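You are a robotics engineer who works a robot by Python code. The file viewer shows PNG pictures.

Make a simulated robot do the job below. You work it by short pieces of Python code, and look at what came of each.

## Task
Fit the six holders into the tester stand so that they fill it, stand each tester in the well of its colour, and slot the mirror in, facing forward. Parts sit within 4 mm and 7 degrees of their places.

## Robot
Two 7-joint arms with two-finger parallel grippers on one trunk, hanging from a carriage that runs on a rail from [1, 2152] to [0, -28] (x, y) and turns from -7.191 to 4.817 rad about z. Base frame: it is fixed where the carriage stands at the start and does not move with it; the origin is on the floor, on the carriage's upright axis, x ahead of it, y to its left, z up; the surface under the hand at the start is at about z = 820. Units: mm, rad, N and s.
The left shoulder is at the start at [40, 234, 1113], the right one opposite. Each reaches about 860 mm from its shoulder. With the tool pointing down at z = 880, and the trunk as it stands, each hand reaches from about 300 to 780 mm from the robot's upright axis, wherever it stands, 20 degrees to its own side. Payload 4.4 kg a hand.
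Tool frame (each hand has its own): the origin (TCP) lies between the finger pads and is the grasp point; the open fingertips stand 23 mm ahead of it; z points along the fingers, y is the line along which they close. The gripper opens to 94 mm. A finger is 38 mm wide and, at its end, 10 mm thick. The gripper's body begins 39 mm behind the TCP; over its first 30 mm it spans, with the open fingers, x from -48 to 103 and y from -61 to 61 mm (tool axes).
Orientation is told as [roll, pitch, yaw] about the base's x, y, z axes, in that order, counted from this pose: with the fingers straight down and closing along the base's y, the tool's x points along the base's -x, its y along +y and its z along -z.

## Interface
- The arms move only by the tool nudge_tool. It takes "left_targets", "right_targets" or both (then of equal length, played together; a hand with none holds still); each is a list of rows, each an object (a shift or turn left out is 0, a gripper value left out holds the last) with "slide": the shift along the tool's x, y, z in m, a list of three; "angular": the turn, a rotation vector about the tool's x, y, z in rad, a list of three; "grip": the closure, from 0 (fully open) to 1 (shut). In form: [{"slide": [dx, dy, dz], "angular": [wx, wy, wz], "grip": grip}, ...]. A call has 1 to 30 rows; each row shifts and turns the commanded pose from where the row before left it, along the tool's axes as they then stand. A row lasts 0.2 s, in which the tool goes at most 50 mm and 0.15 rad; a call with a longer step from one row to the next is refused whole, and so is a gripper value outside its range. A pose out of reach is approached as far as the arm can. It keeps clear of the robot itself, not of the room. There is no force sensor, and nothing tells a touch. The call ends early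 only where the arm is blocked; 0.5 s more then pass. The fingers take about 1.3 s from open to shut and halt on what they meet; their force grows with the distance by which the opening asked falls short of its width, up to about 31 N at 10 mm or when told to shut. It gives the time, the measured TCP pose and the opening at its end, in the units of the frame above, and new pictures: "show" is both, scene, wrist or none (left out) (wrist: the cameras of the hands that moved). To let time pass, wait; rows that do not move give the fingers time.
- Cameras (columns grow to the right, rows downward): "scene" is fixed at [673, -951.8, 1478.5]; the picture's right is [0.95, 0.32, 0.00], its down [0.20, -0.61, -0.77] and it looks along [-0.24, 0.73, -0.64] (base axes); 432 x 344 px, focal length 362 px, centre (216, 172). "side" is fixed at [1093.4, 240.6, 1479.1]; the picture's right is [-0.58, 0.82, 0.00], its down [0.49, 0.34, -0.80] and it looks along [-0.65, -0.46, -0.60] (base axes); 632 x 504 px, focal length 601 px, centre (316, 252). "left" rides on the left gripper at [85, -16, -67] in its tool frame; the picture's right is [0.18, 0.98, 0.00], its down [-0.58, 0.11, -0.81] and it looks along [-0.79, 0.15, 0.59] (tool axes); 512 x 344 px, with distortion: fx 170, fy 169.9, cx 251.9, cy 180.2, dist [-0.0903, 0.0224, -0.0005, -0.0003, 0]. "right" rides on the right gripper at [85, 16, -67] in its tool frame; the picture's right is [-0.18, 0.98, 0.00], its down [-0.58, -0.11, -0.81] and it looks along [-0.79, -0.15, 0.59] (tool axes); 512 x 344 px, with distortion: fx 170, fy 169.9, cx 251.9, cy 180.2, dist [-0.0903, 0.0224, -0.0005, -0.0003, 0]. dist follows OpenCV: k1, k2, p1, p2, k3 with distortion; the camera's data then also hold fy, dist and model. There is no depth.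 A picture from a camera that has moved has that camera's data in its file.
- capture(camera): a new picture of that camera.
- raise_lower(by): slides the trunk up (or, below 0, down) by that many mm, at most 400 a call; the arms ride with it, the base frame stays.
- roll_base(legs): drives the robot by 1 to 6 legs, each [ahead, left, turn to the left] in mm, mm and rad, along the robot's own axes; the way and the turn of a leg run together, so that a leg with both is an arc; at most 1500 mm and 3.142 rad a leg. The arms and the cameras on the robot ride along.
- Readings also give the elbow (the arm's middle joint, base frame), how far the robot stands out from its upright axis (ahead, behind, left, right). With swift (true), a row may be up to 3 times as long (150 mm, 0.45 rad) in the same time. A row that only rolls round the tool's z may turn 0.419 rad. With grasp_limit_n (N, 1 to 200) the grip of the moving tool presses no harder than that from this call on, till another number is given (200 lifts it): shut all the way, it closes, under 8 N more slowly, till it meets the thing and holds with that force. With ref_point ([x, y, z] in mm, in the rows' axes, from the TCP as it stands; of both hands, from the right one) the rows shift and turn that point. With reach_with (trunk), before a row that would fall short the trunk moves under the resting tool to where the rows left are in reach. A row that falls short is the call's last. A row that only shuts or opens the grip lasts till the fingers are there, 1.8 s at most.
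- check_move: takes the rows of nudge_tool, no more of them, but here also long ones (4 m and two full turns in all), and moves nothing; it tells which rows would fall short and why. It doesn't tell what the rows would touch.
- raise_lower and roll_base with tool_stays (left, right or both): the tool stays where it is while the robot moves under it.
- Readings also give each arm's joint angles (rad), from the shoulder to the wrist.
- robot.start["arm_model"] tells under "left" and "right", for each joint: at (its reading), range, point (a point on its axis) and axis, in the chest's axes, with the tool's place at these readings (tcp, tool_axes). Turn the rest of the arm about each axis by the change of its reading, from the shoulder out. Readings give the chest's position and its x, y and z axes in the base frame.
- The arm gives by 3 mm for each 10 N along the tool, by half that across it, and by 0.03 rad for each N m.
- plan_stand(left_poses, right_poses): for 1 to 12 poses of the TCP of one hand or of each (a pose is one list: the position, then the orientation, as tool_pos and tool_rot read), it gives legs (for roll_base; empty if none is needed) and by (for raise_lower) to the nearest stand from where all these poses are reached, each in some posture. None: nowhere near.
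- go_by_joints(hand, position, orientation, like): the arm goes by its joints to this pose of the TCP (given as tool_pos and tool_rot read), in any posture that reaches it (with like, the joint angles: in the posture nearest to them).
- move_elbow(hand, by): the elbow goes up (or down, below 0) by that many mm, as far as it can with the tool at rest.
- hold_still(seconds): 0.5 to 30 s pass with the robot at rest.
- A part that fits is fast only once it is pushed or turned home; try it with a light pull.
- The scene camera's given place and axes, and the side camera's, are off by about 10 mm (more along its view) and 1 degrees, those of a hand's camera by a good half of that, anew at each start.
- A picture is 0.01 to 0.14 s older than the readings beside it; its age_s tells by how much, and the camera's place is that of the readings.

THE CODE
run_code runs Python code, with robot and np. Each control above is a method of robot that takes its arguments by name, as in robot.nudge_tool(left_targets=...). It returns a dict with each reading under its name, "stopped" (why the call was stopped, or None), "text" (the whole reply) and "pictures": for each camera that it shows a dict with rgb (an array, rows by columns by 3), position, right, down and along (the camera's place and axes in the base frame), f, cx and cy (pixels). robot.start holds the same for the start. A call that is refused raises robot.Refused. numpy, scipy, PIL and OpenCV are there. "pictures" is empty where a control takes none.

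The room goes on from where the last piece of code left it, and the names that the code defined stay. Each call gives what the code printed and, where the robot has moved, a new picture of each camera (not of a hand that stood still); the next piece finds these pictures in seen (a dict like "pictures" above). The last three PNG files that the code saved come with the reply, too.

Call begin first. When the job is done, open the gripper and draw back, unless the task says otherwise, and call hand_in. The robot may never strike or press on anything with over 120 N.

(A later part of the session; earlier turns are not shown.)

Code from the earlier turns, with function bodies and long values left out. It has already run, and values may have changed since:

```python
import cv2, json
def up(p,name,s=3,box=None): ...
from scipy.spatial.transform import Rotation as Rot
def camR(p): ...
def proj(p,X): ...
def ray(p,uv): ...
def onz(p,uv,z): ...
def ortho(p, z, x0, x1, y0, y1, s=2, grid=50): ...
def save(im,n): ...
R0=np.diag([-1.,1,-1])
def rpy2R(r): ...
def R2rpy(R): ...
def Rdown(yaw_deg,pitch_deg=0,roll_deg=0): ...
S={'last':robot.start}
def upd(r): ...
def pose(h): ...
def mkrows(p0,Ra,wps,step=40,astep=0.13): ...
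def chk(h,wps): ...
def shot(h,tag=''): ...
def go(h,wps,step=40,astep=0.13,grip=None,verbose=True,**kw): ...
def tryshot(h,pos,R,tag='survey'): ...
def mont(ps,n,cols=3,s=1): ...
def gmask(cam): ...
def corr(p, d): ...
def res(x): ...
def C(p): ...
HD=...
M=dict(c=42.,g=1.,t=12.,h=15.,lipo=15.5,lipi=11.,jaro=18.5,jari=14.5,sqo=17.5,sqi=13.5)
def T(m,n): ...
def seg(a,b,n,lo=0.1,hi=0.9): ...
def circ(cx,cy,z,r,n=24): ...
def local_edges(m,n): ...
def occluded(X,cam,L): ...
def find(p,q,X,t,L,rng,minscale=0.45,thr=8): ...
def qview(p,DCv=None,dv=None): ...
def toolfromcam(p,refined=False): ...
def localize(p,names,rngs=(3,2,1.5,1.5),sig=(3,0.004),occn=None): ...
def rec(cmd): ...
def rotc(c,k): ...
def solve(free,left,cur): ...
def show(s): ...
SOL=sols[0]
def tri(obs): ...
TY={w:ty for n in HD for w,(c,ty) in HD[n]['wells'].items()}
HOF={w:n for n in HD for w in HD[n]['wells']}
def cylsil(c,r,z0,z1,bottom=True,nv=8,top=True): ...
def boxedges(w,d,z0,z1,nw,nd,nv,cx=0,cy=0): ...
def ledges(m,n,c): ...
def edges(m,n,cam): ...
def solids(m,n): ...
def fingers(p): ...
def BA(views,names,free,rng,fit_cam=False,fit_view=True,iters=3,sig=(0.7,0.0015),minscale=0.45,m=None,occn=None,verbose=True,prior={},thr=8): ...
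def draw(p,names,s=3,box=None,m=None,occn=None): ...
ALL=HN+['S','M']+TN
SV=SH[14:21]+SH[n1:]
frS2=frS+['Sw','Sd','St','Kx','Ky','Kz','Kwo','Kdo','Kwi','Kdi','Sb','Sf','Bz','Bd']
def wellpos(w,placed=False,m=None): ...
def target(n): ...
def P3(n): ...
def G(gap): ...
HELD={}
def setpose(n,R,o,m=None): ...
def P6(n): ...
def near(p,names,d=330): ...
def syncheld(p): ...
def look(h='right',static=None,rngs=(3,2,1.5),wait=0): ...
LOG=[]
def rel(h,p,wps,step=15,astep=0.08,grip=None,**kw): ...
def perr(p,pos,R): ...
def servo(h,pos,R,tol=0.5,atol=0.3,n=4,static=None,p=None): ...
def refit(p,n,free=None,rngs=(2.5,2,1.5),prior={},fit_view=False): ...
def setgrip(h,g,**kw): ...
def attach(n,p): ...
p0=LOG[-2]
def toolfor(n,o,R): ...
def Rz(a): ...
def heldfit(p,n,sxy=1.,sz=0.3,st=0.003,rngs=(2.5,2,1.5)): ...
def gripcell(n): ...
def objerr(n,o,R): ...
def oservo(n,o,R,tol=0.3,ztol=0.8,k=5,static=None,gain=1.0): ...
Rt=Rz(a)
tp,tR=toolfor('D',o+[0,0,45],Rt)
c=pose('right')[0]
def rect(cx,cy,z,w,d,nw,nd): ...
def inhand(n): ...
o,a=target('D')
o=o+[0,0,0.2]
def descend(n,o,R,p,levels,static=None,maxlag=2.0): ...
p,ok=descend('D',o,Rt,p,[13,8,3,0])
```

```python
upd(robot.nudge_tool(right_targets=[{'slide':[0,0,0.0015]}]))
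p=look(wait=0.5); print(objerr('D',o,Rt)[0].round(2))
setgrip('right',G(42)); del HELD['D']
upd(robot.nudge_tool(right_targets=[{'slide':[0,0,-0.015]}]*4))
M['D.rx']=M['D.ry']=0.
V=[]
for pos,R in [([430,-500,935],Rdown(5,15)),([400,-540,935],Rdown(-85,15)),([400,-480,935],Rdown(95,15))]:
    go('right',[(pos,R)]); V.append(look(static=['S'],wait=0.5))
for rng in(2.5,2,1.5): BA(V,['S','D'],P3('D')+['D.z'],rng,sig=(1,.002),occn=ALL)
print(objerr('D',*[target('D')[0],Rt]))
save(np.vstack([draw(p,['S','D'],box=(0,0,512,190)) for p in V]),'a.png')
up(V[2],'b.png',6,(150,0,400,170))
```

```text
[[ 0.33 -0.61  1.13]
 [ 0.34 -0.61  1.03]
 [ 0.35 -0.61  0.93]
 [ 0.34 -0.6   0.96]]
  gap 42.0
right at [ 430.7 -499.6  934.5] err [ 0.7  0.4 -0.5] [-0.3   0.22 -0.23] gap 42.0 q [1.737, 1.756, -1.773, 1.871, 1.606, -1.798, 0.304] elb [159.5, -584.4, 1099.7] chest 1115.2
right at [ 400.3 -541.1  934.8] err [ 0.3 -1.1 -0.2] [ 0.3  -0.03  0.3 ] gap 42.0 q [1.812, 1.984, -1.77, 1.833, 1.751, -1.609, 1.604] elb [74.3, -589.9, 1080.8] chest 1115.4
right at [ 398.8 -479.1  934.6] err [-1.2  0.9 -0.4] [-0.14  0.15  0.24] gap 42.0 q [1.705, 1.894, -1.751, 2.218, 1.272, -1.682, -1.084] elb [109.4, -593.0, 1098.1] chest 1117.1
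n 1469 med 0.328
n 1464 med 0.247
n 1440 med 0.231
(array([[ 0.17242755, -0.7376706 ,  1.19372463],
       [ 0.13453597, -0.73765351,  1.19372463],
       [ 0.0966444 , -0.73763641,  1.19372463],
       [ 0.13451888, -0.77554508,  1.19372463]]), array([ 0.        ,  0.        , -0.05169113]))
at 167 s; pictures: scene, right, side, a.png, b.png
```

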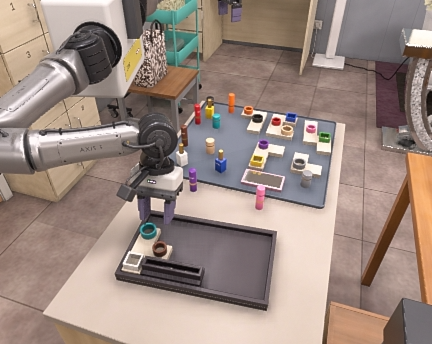

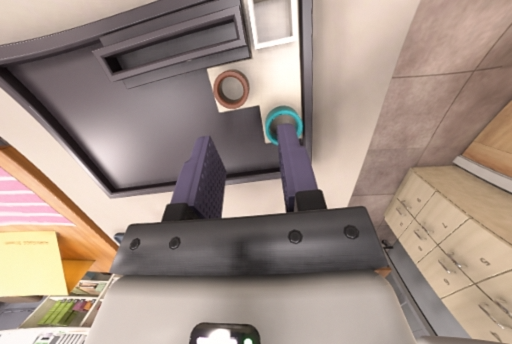

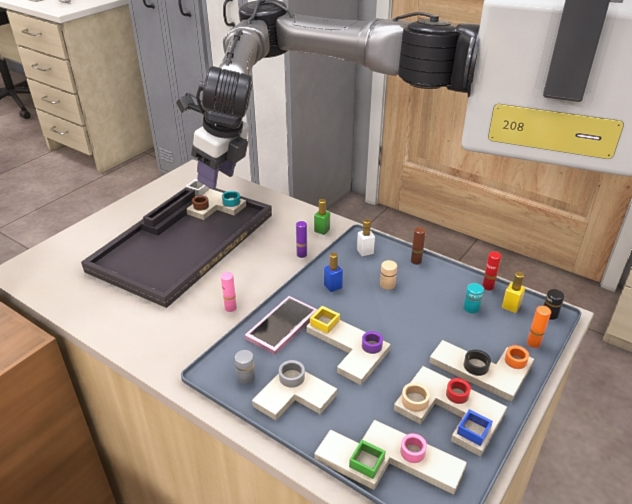

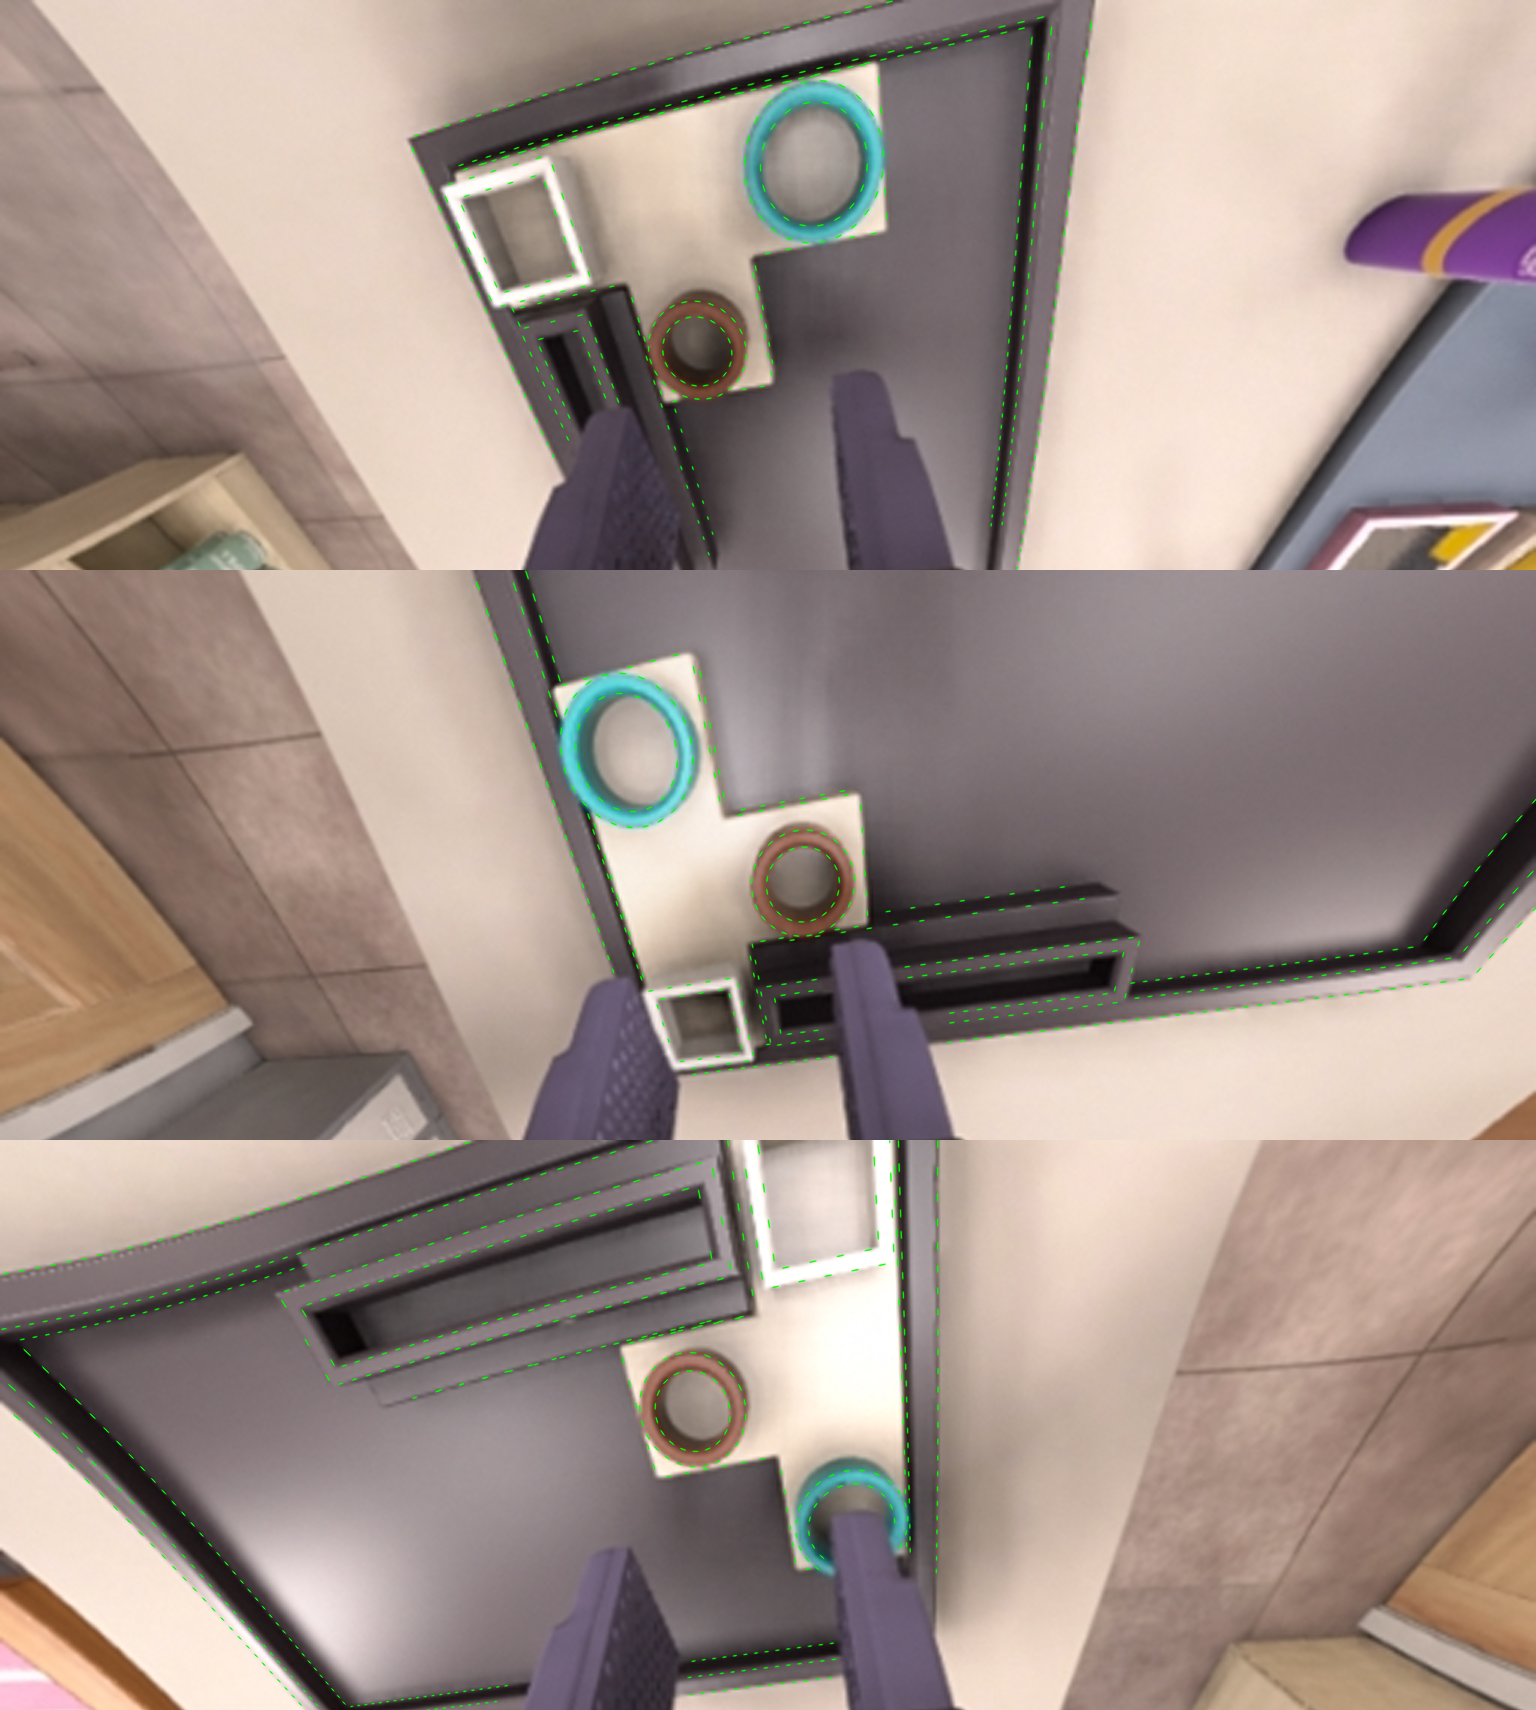

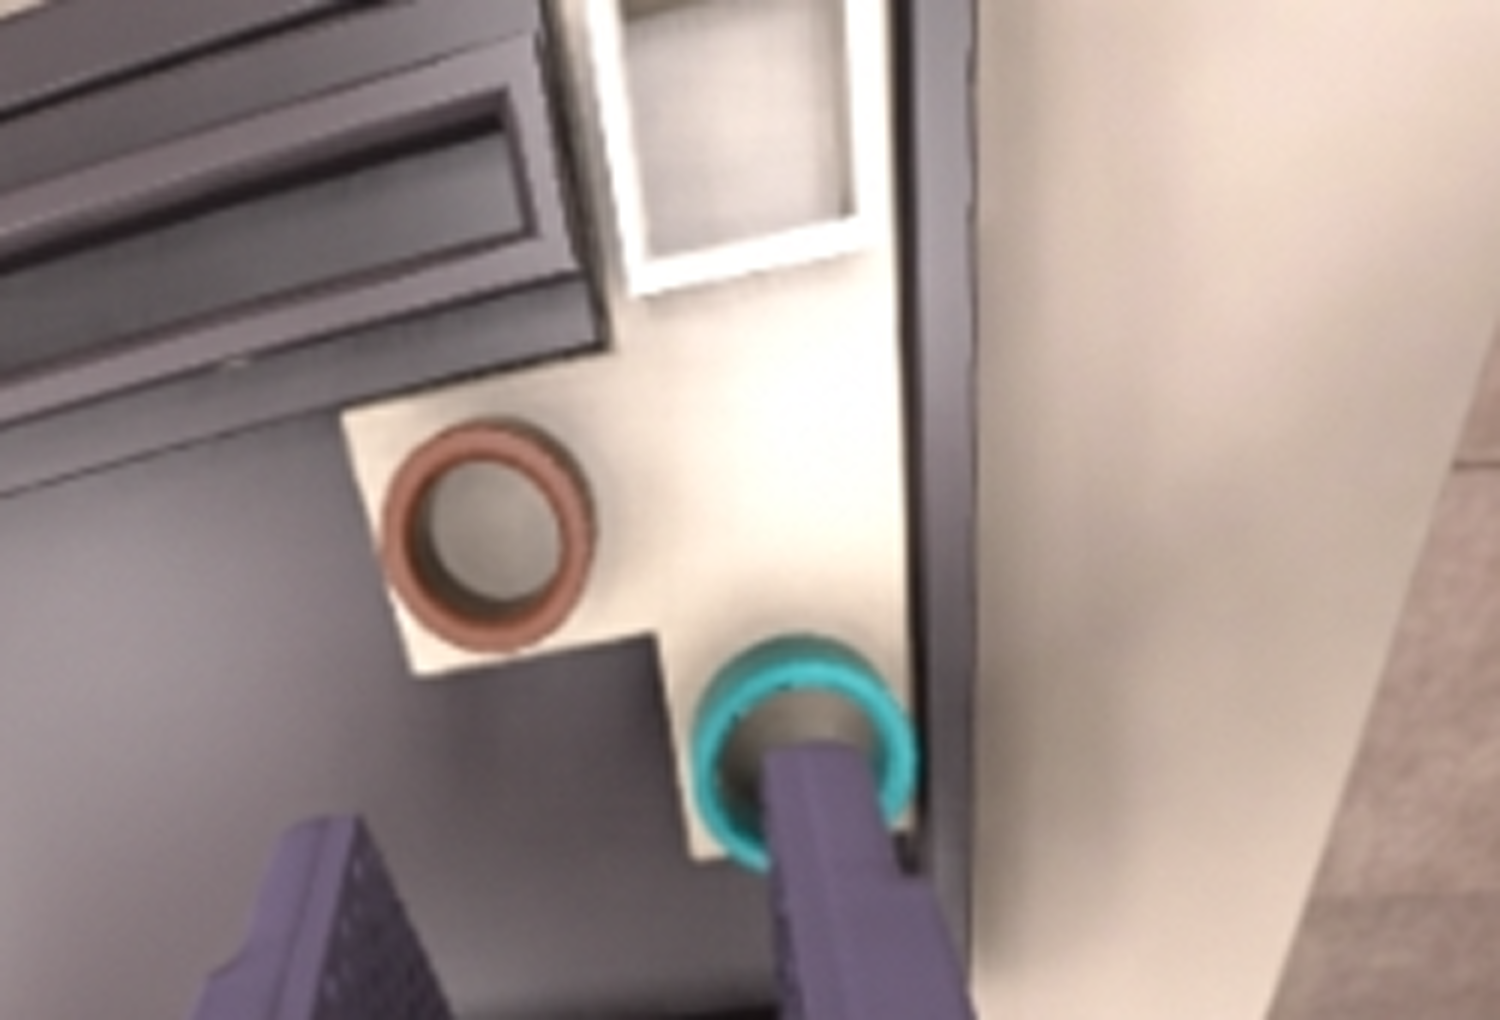

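```python
M['Kx']=-42.;M['Kwo']=61.6;M['Kwi']=57.
for rng in(2,1.5,1.5): BA(SV+V,['S'],frS2,rng,sig=(1.,.0015),occn=['S','D'])
print({k:round(float(M[k]),3) for k in frS2})
for rng in(1.5,1.5): BA(V,['S','D'],P3('D')+['D.z'],rng,sig=(1,.002),occn=ALL)
print(objerr('D',*[target('D')[0],Rt])[0].round(2))
SEAT=1.2
PLACED=['D']
def ang(a): return (a+np.pi)%(2*np.pi)-np.pi
def travel(h,pos,R,z=965,grip=None,step=35):
    c,Rc=pose(h); y0=np.degrees(R2rpy(Rc)[2]); y1=np.degrees(R2rpy(R)[2])
    f=lambda y:y+360 if y<-135 else y
    y0,y1=f(y0),f(y1); zz=max(z,c[2]) if c[2]<z+5 else z
    w=[([c[0],c[1],max(z,c[2])],Rc)] if c[2]<z-2 else []
    if w: go(h,w,step=20,verbose=False)
    w=[([(c[0]+pos[0])/2,(c[1]+pos[1])/2,z],Rdown((y0+y1)/2)),([pos[0],pos[1],z],R)]
    r=go(h,w,step=step,grip=grip,verbose=False)
    if r.get('stopped'): raise Exception('stopped')
    r=go(h,[(pos,R)],step=20)
    if r.get('stopped'): raise Exception('stopped')
def approach_holder(w,yaw0):
    n=HOF[w]; dia=2*M[TY[w]+'o']; Rg=lambda:Rdown(yaw0+np.degrees(M[n+'.a']))
    travel('right',wellpos(w)+[0,0,85],Rg(),grip=G(dia+13))
    others=lambda:[k for k in near({'position':pose('right')[0]},ALL) if k!=n]
    p=look(static=others()); r=refit(p,n,rngs=(3,2,1.5))
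    if r['inl']<0.5*r['n']: save(draw(p,ALL,box=(0,0,512,220)),'a.png'); raise Exception('poor fit')
    rel('right',p,[(wellpos(w)+[0,0,46],Rg())])
    p=look(static=others()); r=refit(p,n)
    if r['inl']<0.45*r['n']: save(draw(p,ALL,box=(0,0,512,220)),'a.png'); raise Exception('poor fit')
    p=servo('right',wellpos(w)+[0,0,46],Rg(),tol=0.7,atol=0.4,n=2,p=p)
    rel('right',p,[(wellpos(w)+[0,0,25.5],Rg())],step=8)
    p=servo('right',wellpos(w)+[0,0,25.5],Rg(),tol=0.8,atol=0.5,n=1)
    return p
def grasp_holder(w):
    n=HOF[w]; setgrip('right',1.0)
    p=look(static=[k for k in near({'position':pose('right')[0]},ALL) if k!=n]); refit(p,n); attach(n,p); print(inhand(n))
    rel('right',p,[(p['pose'][0]+[0,0,30],p['pose'][1])],step=10)
    p2=look(); heldfit(p2,n,sz=1,st=0.02); attach(n,p2); print(inhand(n))
    save(np.vstack([cv2.resize(p['rgb'][:220],None,fx=3,fy=3,interpolation=cv2.INTER_CUBIC),draw(p2,ALL,box=(0,0,512,220))]),'a.png'); return p2
p=approach_holder('grey',-90); p=grasp_holder('grey')
```

```text
n 5673 med 0.184
n 5529 med 0.166
n 5489 med 0.161
{'S.x': 495.132, 'S.y': -486.844, 'S.z': 840.79, 'S.a': 0.095, 'Sw': 147.92, 'Sd': 84.479, 'St': 10.72, 'Kx': -42.161, 'Ky': -63.082, 'Kz': 21.026, 'Kwo': 61.827, 'Kdo': 11.408, 'Kwi': 57.734, 'Kdi': 7.566, 'Sb': 18.778, 'Sf': 10.453, 'Bz': 3.461, 'Bd': 19.783}
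n 1417 med 0.187
n 1409 med 0.185
[[-0.35 -0.71  3.26]
 [-0.47 -0.71  3.26]
 [-0.58 -0.71  3.26]
 [-0.47 -0.82  3.26]]
right at [ 654.4 -115.4  921.7] err [ 0.9 -1.1  0.5] [-0.11  0.   -0.05] gap 49.0 q [1.606, 0.744, -1.723, 1.452, 1.611, -1.449, 2.538] elb [445.8, -362.8, 1119.4] chest 1118.1
  refit F d [ 0.12 -0.1  -0.14] n 94 inl 85 med 0.11
  refit F d [-0.1  -0.04 -0.09] n 84 inl 67 med 0.12
  servo [ 0.63  0.83 -0.18] [-0.11 -0.01  0.13] n 257 med 0.22
  servo [-1.01  0.45 -0.44] [-0.07 -0.06  0.13] n 344 med 0.22
  servo [ 0.19 -0.36 -0.54] [0.4  0.12 0.14] n 336 med 0.21
  servo [ 0.06 -0.85  0.16] [-0.03 -0.03 -0.39] n 281 med 0.22
  servo [-0.03  0.96  0.22] [-0.07 -0.08  0.25] n 260 med 0.35
  gap 35.0
  refit F d [0.79 0.83 0.25] n 76 inl 65 med 0.18
(array([-0.26,  0.48, 25.94]), array([ 0.05,  0.08, 89.97]))
  refit F d [ 0.1   0.09  0.28  0.09 -0.33  0.05] n 78 inl 65 med 0.16
(array([-0.17,  0.58, 25.66]), array([-0.28,  0.13, 90.06]))
at 181 s; pictures: scene, right, side, a.png
```

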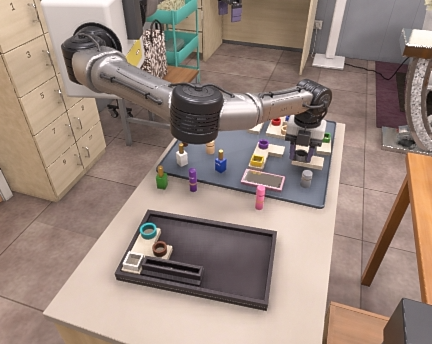

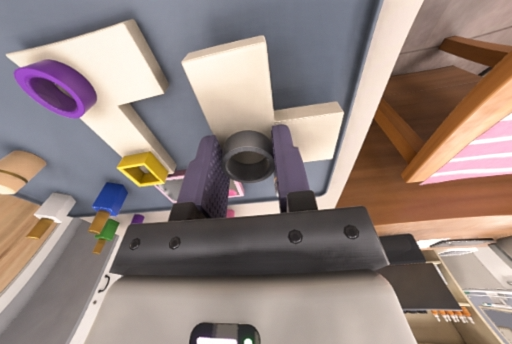

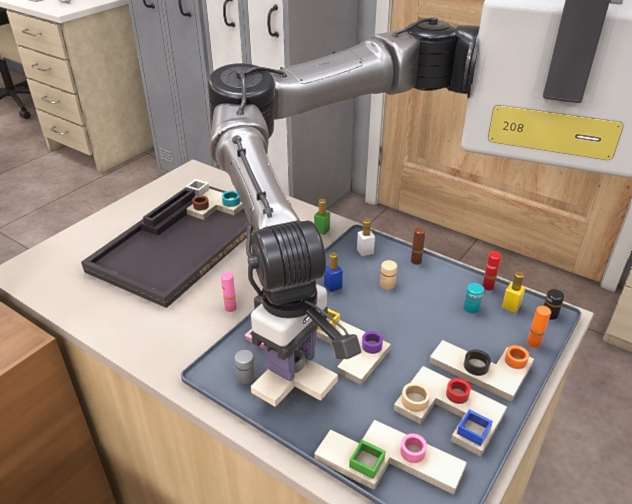

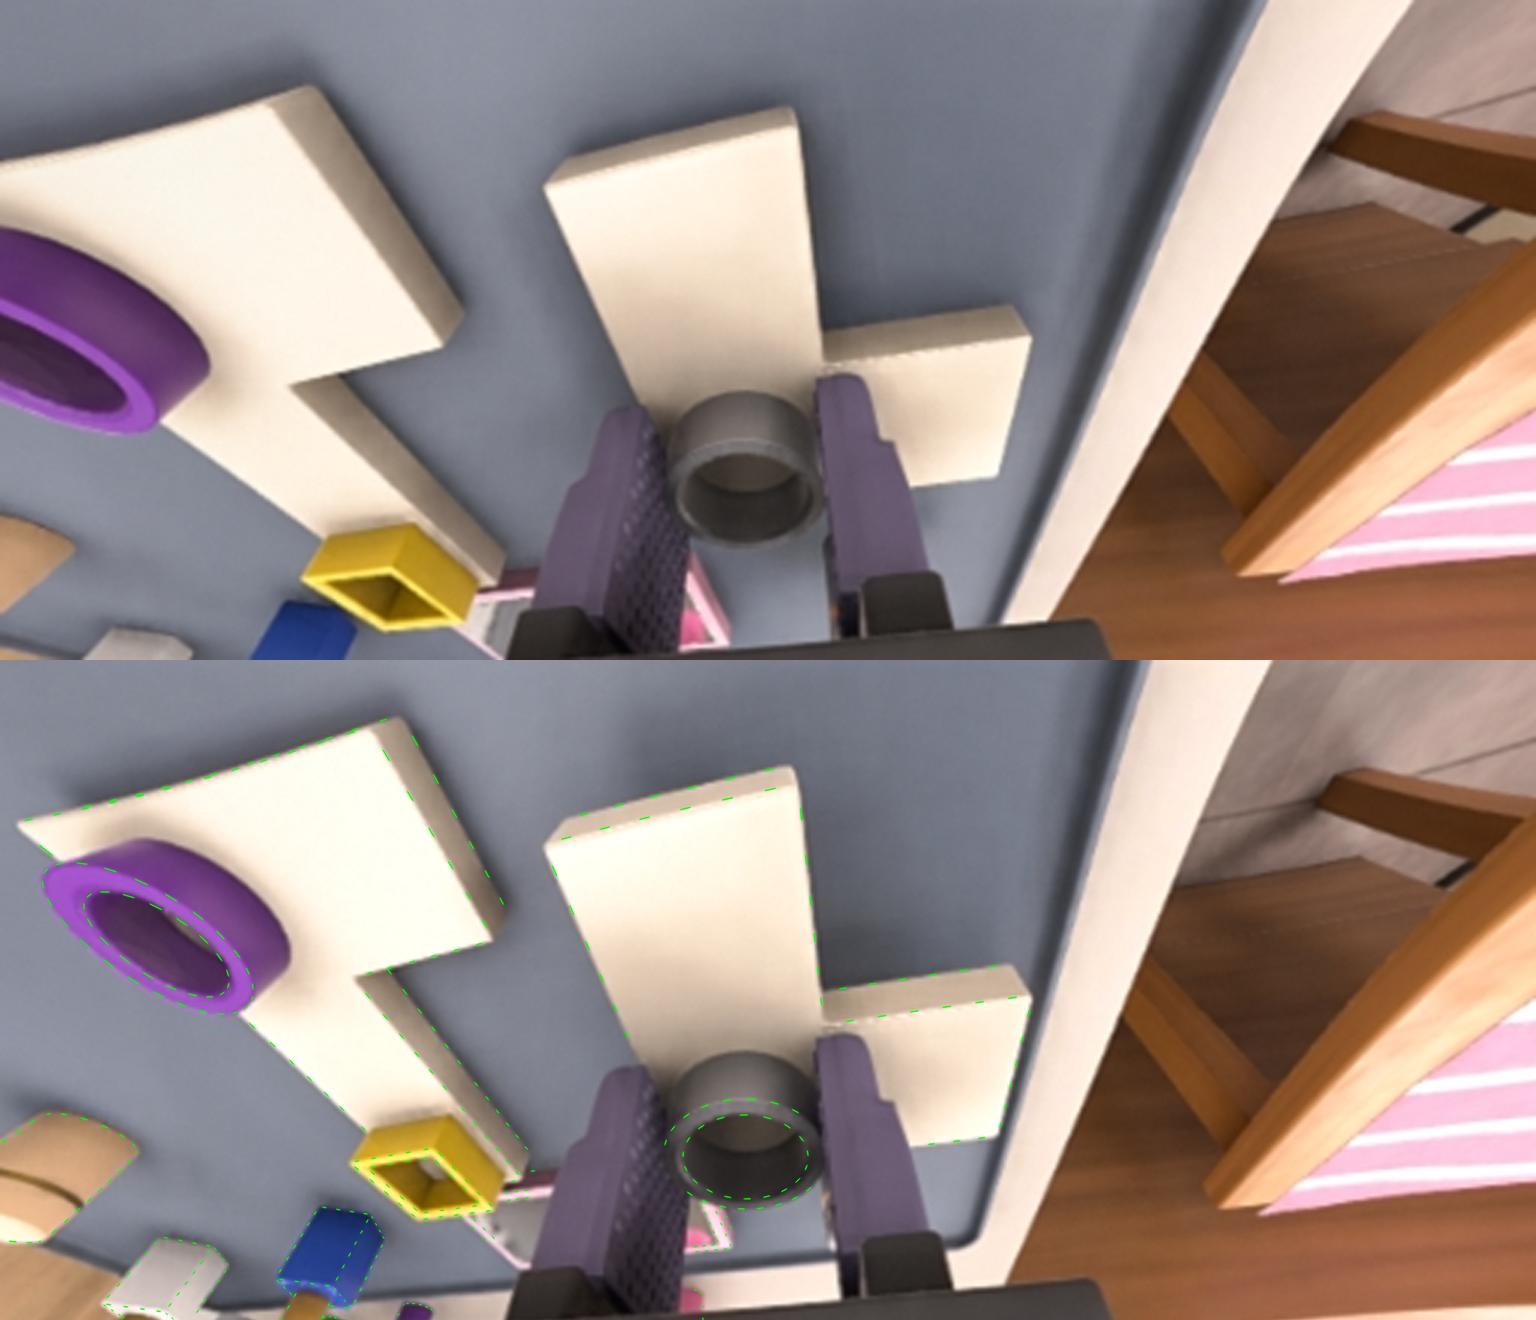

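```python
ZSEAT=844.1
def target(n):
    k,o=SOL[n]; R,s=T(M,'S'); t=s+R@np.array([(o[0]-3)*42.,(o[1]-1.5)*42.,0]); t[2]=ZSEAT; return t, M['S.a']+k*np.pi/2
CMD={}
def nudge(h,rows,**kw):
    r=upd(robot.nudge_tool(**{h+'_targets':rows},**kw))
    if h in CMD:
        p,R=CMD[h]
        for w in rows:
            p=p+R@np.array(w.get('slide',[0,0,0]))*1000; R=R@Rot.from_rotvec(w.get('angular',[0,0,0])).as_matrix()
        CMD[h]=(p,R)
    return r
def rel(h,p,wps,step=15,astep=0.08,grip=None,**kw):
    rows=mkrows(p['pose'][0],p['pose'][1],wps,step,astep)
    if grip is not None: rows[0]['grip']=grip
    return nudge(h,rows,**kw)
def cmdres(p):
    c,R=CMD[p['cam']]; return (p['pose'][0]-c).round(2),np.degrees(Rot.from_matrix(p['pose'][1]@R.T).as_rotvec()).round(2)
n='F'; o,a=target(n); Rt=Rz(a)
travel('right',*toolfor(n,o+[0,0,45],Rt))
p=look(wait=0.5); CMD['right']=p['pose']; heldfit(p,n); attach(n,p); print(inhand(n))
for dz in(45,35,25,22,22,20,20):
    rel('right',p,[toolfor(n,o+[0,0,dz],Rt)],step=8); p=look(wait=0.5)
    print(dz,objerr(n,o+[0,0,dz],Rt)[0].mean(0).round(2),objerr(n,o,Rt)[1].round(2),'cmdres',cmdres(p),'read-vis',(p['tp']-p['pose'][0]).round(1),S['last']['chest position'],S['last']['robot x, y, heading'])
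save(draw(p,ALL,box=(0,0,512,220)),'a.png')
```

```text
right at [ 406.2 -430.2  915. ] err [0.  1.9 0.2] [ 0.15  0.11 -0.14] gap 35.0 q [1.628, 1.85, -1.724, 2.197, 1.501, -1.506, -1.052] elb [122.1, -592.1, 1102.6] chest 1110.6
  refit F d [ 0.03  0.03  0.06  0.13 -0.01  0.01] n 76 inl 59 med 0.18
(array([-0.19,  0.55, 25.6 ]), array([-0.26,  0.12, 90.19]))
45 [-0.24  0.39 -0.  ] [-0.35 -0.09 -0.12] cmdres (array([-0.29,  0.49, -0.07]), array([-0.35, -0.09, -0.12])) read-vis [ 0.8 -1.3 -0. ] [-0.2, -0.5, 1110.6] [-0.9, 1.9, 0.259]
35 [ 0.18 -0.31  0.03] [0.19 0.05 0.47] cmdres (array([-0.16,  0.16,  0.  ]), array([-0.16, -0.04,  0.35])) read-vis [ 0.  -2.1 -0.8] [-0.2, -0.5, 1110.6] [-0.9, 1.9, 0.259]
25 [-0.16  0.15 -0.46] [ 0.16 -0.01 -0.07] cmdres (array([-0.32,  0.17, -0.41]), array([-0.  , -0.05,  0.28])) read-vis [-0.2 -2.   0.9] [-0.4, -0.6, 1107.5] [-0.9, 1.9, 0.259]
22 [ 0.29 -0.01 -0.14] [-0.21 -0.15 -0.06] cmdres (array([-0.07,  0.27, -0.58]), array([-0.21, -0.2 ,  0.21])) read-vis [-0.2 -2.2 -0.9] [-0.4, -0.6, 1107.5] [-0.9, 1.9, 0.259]
22 [ 0.34 -0.05 -0.12] [-0.21 -0.15 -0.06] cmdres (array([ 0.22,  0.33, -0.72]), array([-0.43, -0.34,  0.15])) read-vis [-0.2 -2.2 -1. ] [-0.4, -0.6, 1107.5] [-0.9, 1.9, 0.259]
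20 [0.27 0.27 0.41] [ 0.3  -0.01 -0.14] cmdres (array([ 0.5 ,  0.45, -0.22]), array([-0.12, -0.35,  0.01])) read-vis [ 0.5 -0.2  0.3] [-0.4, -0.6, 1107.5] [-0.9, 1.9, 0.259]
20 [-0.65 -0.21 -0.56] [ 0.18 -0.04 -0.1 ] cmdres (array([-0.11,  0.07, -0.73]), array([ 0.05, -0.39, -0.09])) read-vis [ 0.5 -1.3  0.8] [-0.4, -0.6, 1107.5] [-0.9, 1.9, 0.259]
at 197 s; pictures: scene, right, side, a.png
```

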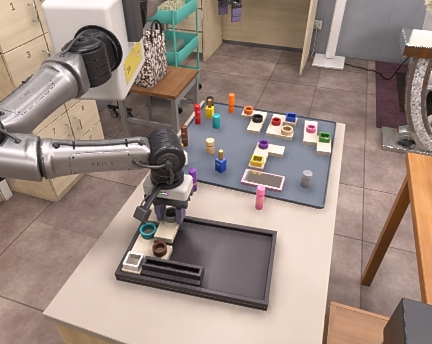

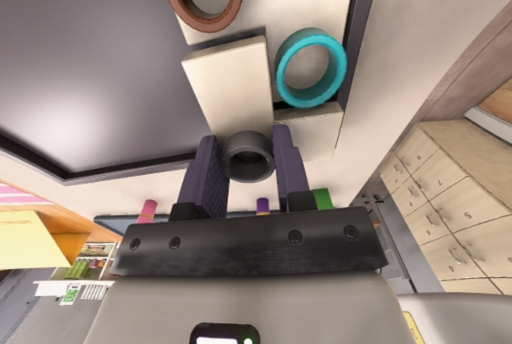

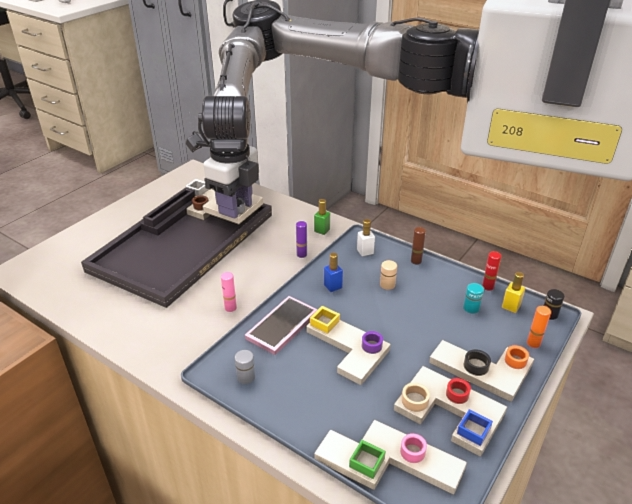

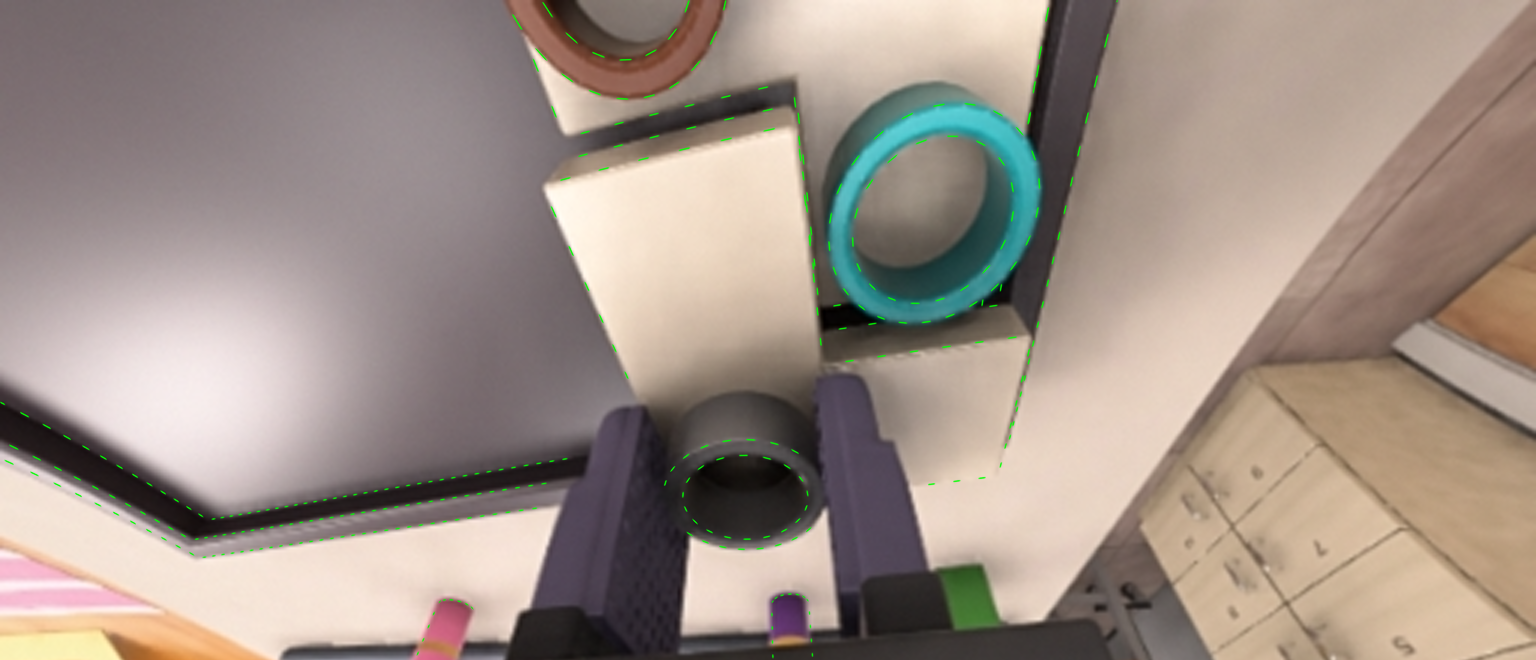

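```python
def est(p,gain=0.5,zgain=None):
    h=p['cam']
    if gain>=1 or h not in CMD: CMD[h]=p['pose']; return
    c,R=CMD[h]; tp,tR=p['pose']; g=np.array([gain,gain,gain if zgain is None else zgain])
    CMD[h]=(c+g*(tp-c),Rot.from_rotvec(gain*Rot.from_matrix(tR@R.T).as_rotvec()).as_matrix()@R)
def moveto(h,wps,step=10,astep=0.08,grip=None,**kw):
    rows=mkrows(*CMD[h],wps,step,astep)
    if grip is not None: rows[0]['grip']=grip
    for i in range(0,len(rows),30):
        r=nudge(h,rows[i:i+30],**kw)
        if r.get('stopped'): raise Exception('stopped: '+str(r['stopped']))
    return r
def goal(n,off=(0,0)):
    o,a=target(n); return o+T(M,'S')[0]@np.array([off[0],off[1],0]),Rz(a)
def hover(n,o,R,levels=(45,30,20,17)):
    h=HELD[n][0]; travel(h,*toolfor(n,o+[0,0,levels[0]],R))
    p=look(h,wait=0.5); est(p,1); heldfit(p,n); attach(n,p); print(inhand(n))
    for dz in levels:
        moveto(h,[toolfor(n,o+[0,0,dz],R)],step=8); p=look(h,wait=0.5); est(p,0.5)
        e,a=objerr(n,o+[0,0,dz],R); print(' hover',dz,e.mean(0).round(2),abs(e).max(0).round(2),a.round(2),p['fit']['n'],round(p['fit']['med'],2))
    return p
def descend(n,o,R,levels=(10,5,-1),maxlag=2.0):
    h=HELD[n][0]
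    for dz in levels:
        moveto(h,[toolfor(n,o+[0,0,dz],R)],step=3)
        p=look(h,wait=0.5); e,a=objerr(n,o+[0,0,max(dz,0)],R)
        heldfit(p,n,sz=1.,st=0.02); e2,a2=objerr(n,o+[0,0,max(dz,0)],R)
        print(' level',dz,'rigid',e.mean(0).round(2),a.round(2),'seen',e2.mean(0).round(2),abs(e2).max(0).round(2),a2.round(2))
        if e2[:,2].max()>maxlag: print(' BLOCKED?'); save(draw(p,ALL,box=(0,0,512,220)),'a.png'); return p,False
    return p,True
def release_holder(n,w):
    setgrip('right',G(2*M[TY[w]+'o']+8)); del HELD[n]; M[n+'.rx']=M[n+'.ry']=0.
    nudge('right',[{'slide':[0,0,-0.012]}]*3); p1=look(wait=0.5,static=['S']+PLACED)
    nudge('right',[{'slide':[-0.012,0,-0.015]}]*2); p2=look(wait=0.5,static=['S']+PLACED)
    for rng in(2,1.5): BA([p1,p2],['S']+PLACED+[n],P3(n)+[n+'.z'],rng,sig=(1,.002),occn=ALL,verbose=False)
    print('placed',n,objerr(n,*goal(n))[0].round(2).tolist()); PLACED.append(n); M[n+'.z']=ZSEAT; V.extend([p1,p2])
    save(draw(p2,ALL,box=(0,0,512,220)),'b.png')
c,R=CMD['right']; CMD['right']=(c+[0,0.25,-0.5],R)
n='F'; o,Rt=goal(n,(-0.3,-0.2))
moveto('right',[toolfor(n,o+[0,0,16],Rt)],step=4); p=look(wait=0.5); est(p,0.4); print(objerr(n,o+[0,0,16],Rt))
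p,ok=descend(n,o,Rt)
if ok: release_holder(n,'grey')
```

```text
(array([[-0.33787738,  0.11853302,  0.25909302],
       [-0.33772986,  0.15826122,  0.15510678],
       [-0.37811853,  0.11906402,  0.46642021]]), array([-0.26823419, -0.16783635, -0.05454679]))
  refit F d [ 0.15  0.08 -0.1  -0.14 -0.41  0.1 ] n 71 inl 52 med 0.2
 level 10 rigid [ 0.6  -0.24  0.12] [-0.18 -0.18 -0.1 ] seen [ 0.72 -0.15  0.15] [0.78 0.2  0.45] [-0.59 -0.08 -0.24]
  refit F d [ 0.15  0.22 -0.12 -0.11 -0.08  0.14] n 67 inl 52 med 0.12
 level 5 rigid [ 0.76 -0.36  0.15] [-0.27 -0.17 -0.01] seen [ 0.9  -0.12  0.08] [0.93 0.15 0.25] [-0.34 -0.03 -0.12]
  refit F d [ 0.15  0.25 -0.17  0.05  0.13  0.24] n 60 inl 46 med 0.16
 level -1 rigid [ 0.72 -0.15 -0.23] [-0.21 -0.16 -0.03] seen [ 0.91  0.08 -0.38] [0.91 0.08 0.41] [-0.08  0.08  0.02]
  gap 44.0
placed F [[-0.02, -0.29, -0.05], [-0.02, -0.16, -0.05], [-0.15, -0.29, -0.05]]
at 206 s; pictures: scene, right, side, b.png
```

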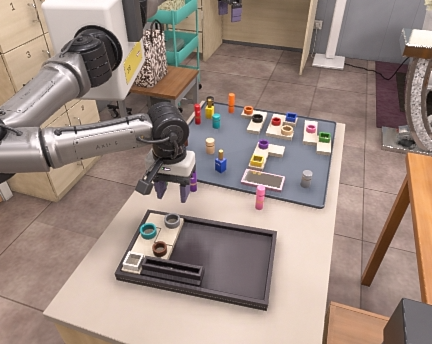

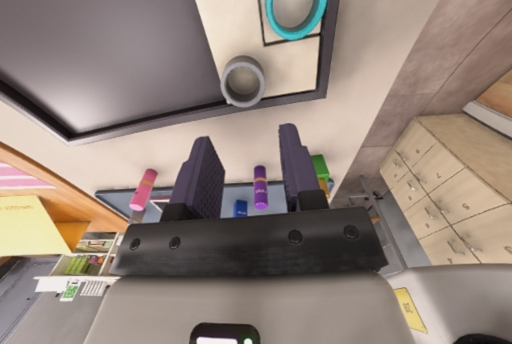

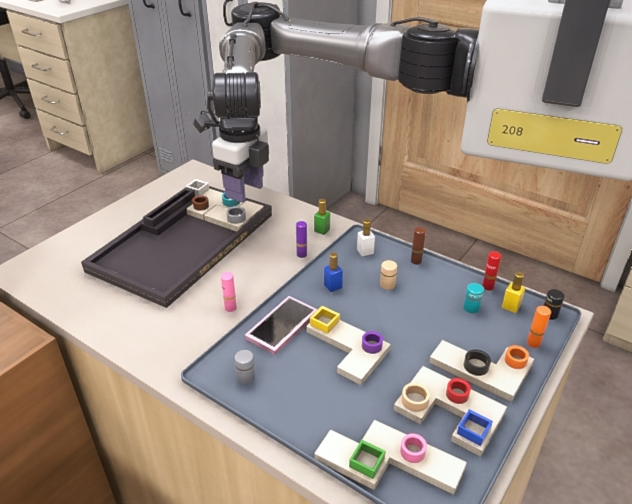

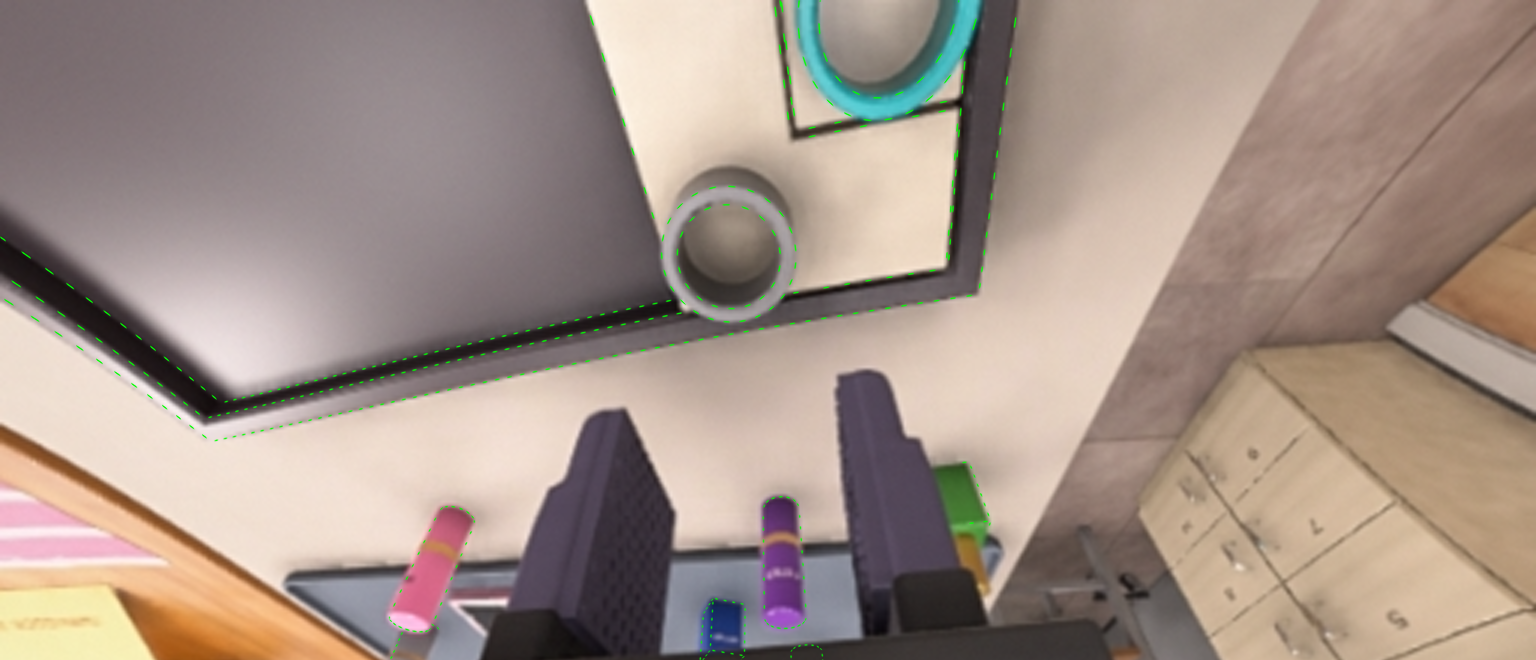

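```python
def approach_holder(w,yaw0):
    n=HOF[w]; dia=2*M[TY[w]+'o']; Rg=lambda:Rdown(yaw0+np.degrees(M[n+'.a'])); h='right'
    travel(h,wellpos(w)+[0,0,85],Rg(),grip=G(dia+13))
    others=lambda:[k for k in near({'position':pose(h)[0]},ALL) if k!=n]
    for i,dz in enumerate((60,44,25.5)):
        p=look(static=others(),wait=0.5); est(p,1 if i==0 else 0.6); r=refit(p,n,rngs=(3,2,1.5))
        if r['inl']<0.45*r['n']: save(draw(p,ALL,box=(0,0,512,220)),'a.png'); raise Exception('poor fit')
        moveto(h,[(wellpos(w)+[0,0,dz],Rg())],step=10)
    p=look(static=others(),wait=0.5); r=refit(p,n); print('at grasp',perr(p,wellpos(w)+[0,0,25.5],Rg()))
    if r['inl']<0.4*r['n']: save(draw(p,ALL,box=(0,0,512,220)),'a.png'); raise Exception('poor fit')
    return p
p=approach_holder('black',0); p=grasp_holder('black')
n='A'; o,Rt=goal(n,(0,0.1)); p=hover(n,o,Rt); save(draw(p,ALL,box=(0,0,512,220)),'b.png')
```

```text
right at [486.   87.2 921. ] err [ 0.2 -0.2 -0.4] [0.11 0.11 0.08] gap 49.1 q [1.583, 0.403, -1.667, 1.77, 1.566, -1.478, 1.628] elb [474.3, -240.3, 1112.4] chest 1113.8
  refit A d [ 0.28  0.19 -0.08] n 159 inl 122 med 0.22
  refit A d [-0.06  0.01 -0.01] n 150 inl 115 med 0.27
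  refit A d [-0.11  0.03  0.01] n 146 inl 110 med 0.28
  refit A d [ 0.36 -0.   -0.15] n 141 inl 88 med 0.39
at grasp (array([-0.15655789, -0.54491162, -0.23948234]), array([0.08808917, 0.26872156, 0.21929345]))
  gap 35.2
  refit A d [-0.34  0.04 -0.09] n 130 inl 74 med 0.44
(array([41.3 , 42.28, 25.85]), array([-0.15, -0.19, -0.03]))
  refit A d [-0.48 -0.01  0.54  0.26 -0.07  0.34] n 135 inl 87 med 0.29
(array([41.78, 42.26, 25.31]), array([-0.21,  0.15,  0.22]))
right at [ 489.4 -426.4  914.1] err [-0.3 -2.  -0.3] [-0.04  0.01 -0.2 ] gap 35.2 q [1.494, 1.634, -1.599, 1.955, 1.539, -1.475, -1.079] elb [201.8, -576.5, 1109.8] chest 1111.0
  refit A d [ 0.12 -0.05  0.02  0.09  0.05  0.1 ] n 135 inl 79 med 0.38
(array([41.84, 42.15, 25.29]), array([-0.12,  0.09,  0.31]))
 hover 45 [ 0.13  0.24 -0.11] [0.13 0.24 0.12] [ 0.01 -0.    0.  ] 253 0.27
 hover 30 [ 0.35 -0.4  -0.26] [0.35 0.44 0.28] [-0.04  0.02 -0.05] 245 0.27
 hover 20 [0.26 0.67 0.23] [0.29 0.72 0.35] [-0.09  0.13  0.05] 244 0.32
 hover 17 [ 0.2  -0.23 -0.16] [0.21 0.25 0.22] [-0.05  0.05 -0.02] 248 0.33
at 230 s; pictures: scene, right, side, a.png, b.png
```

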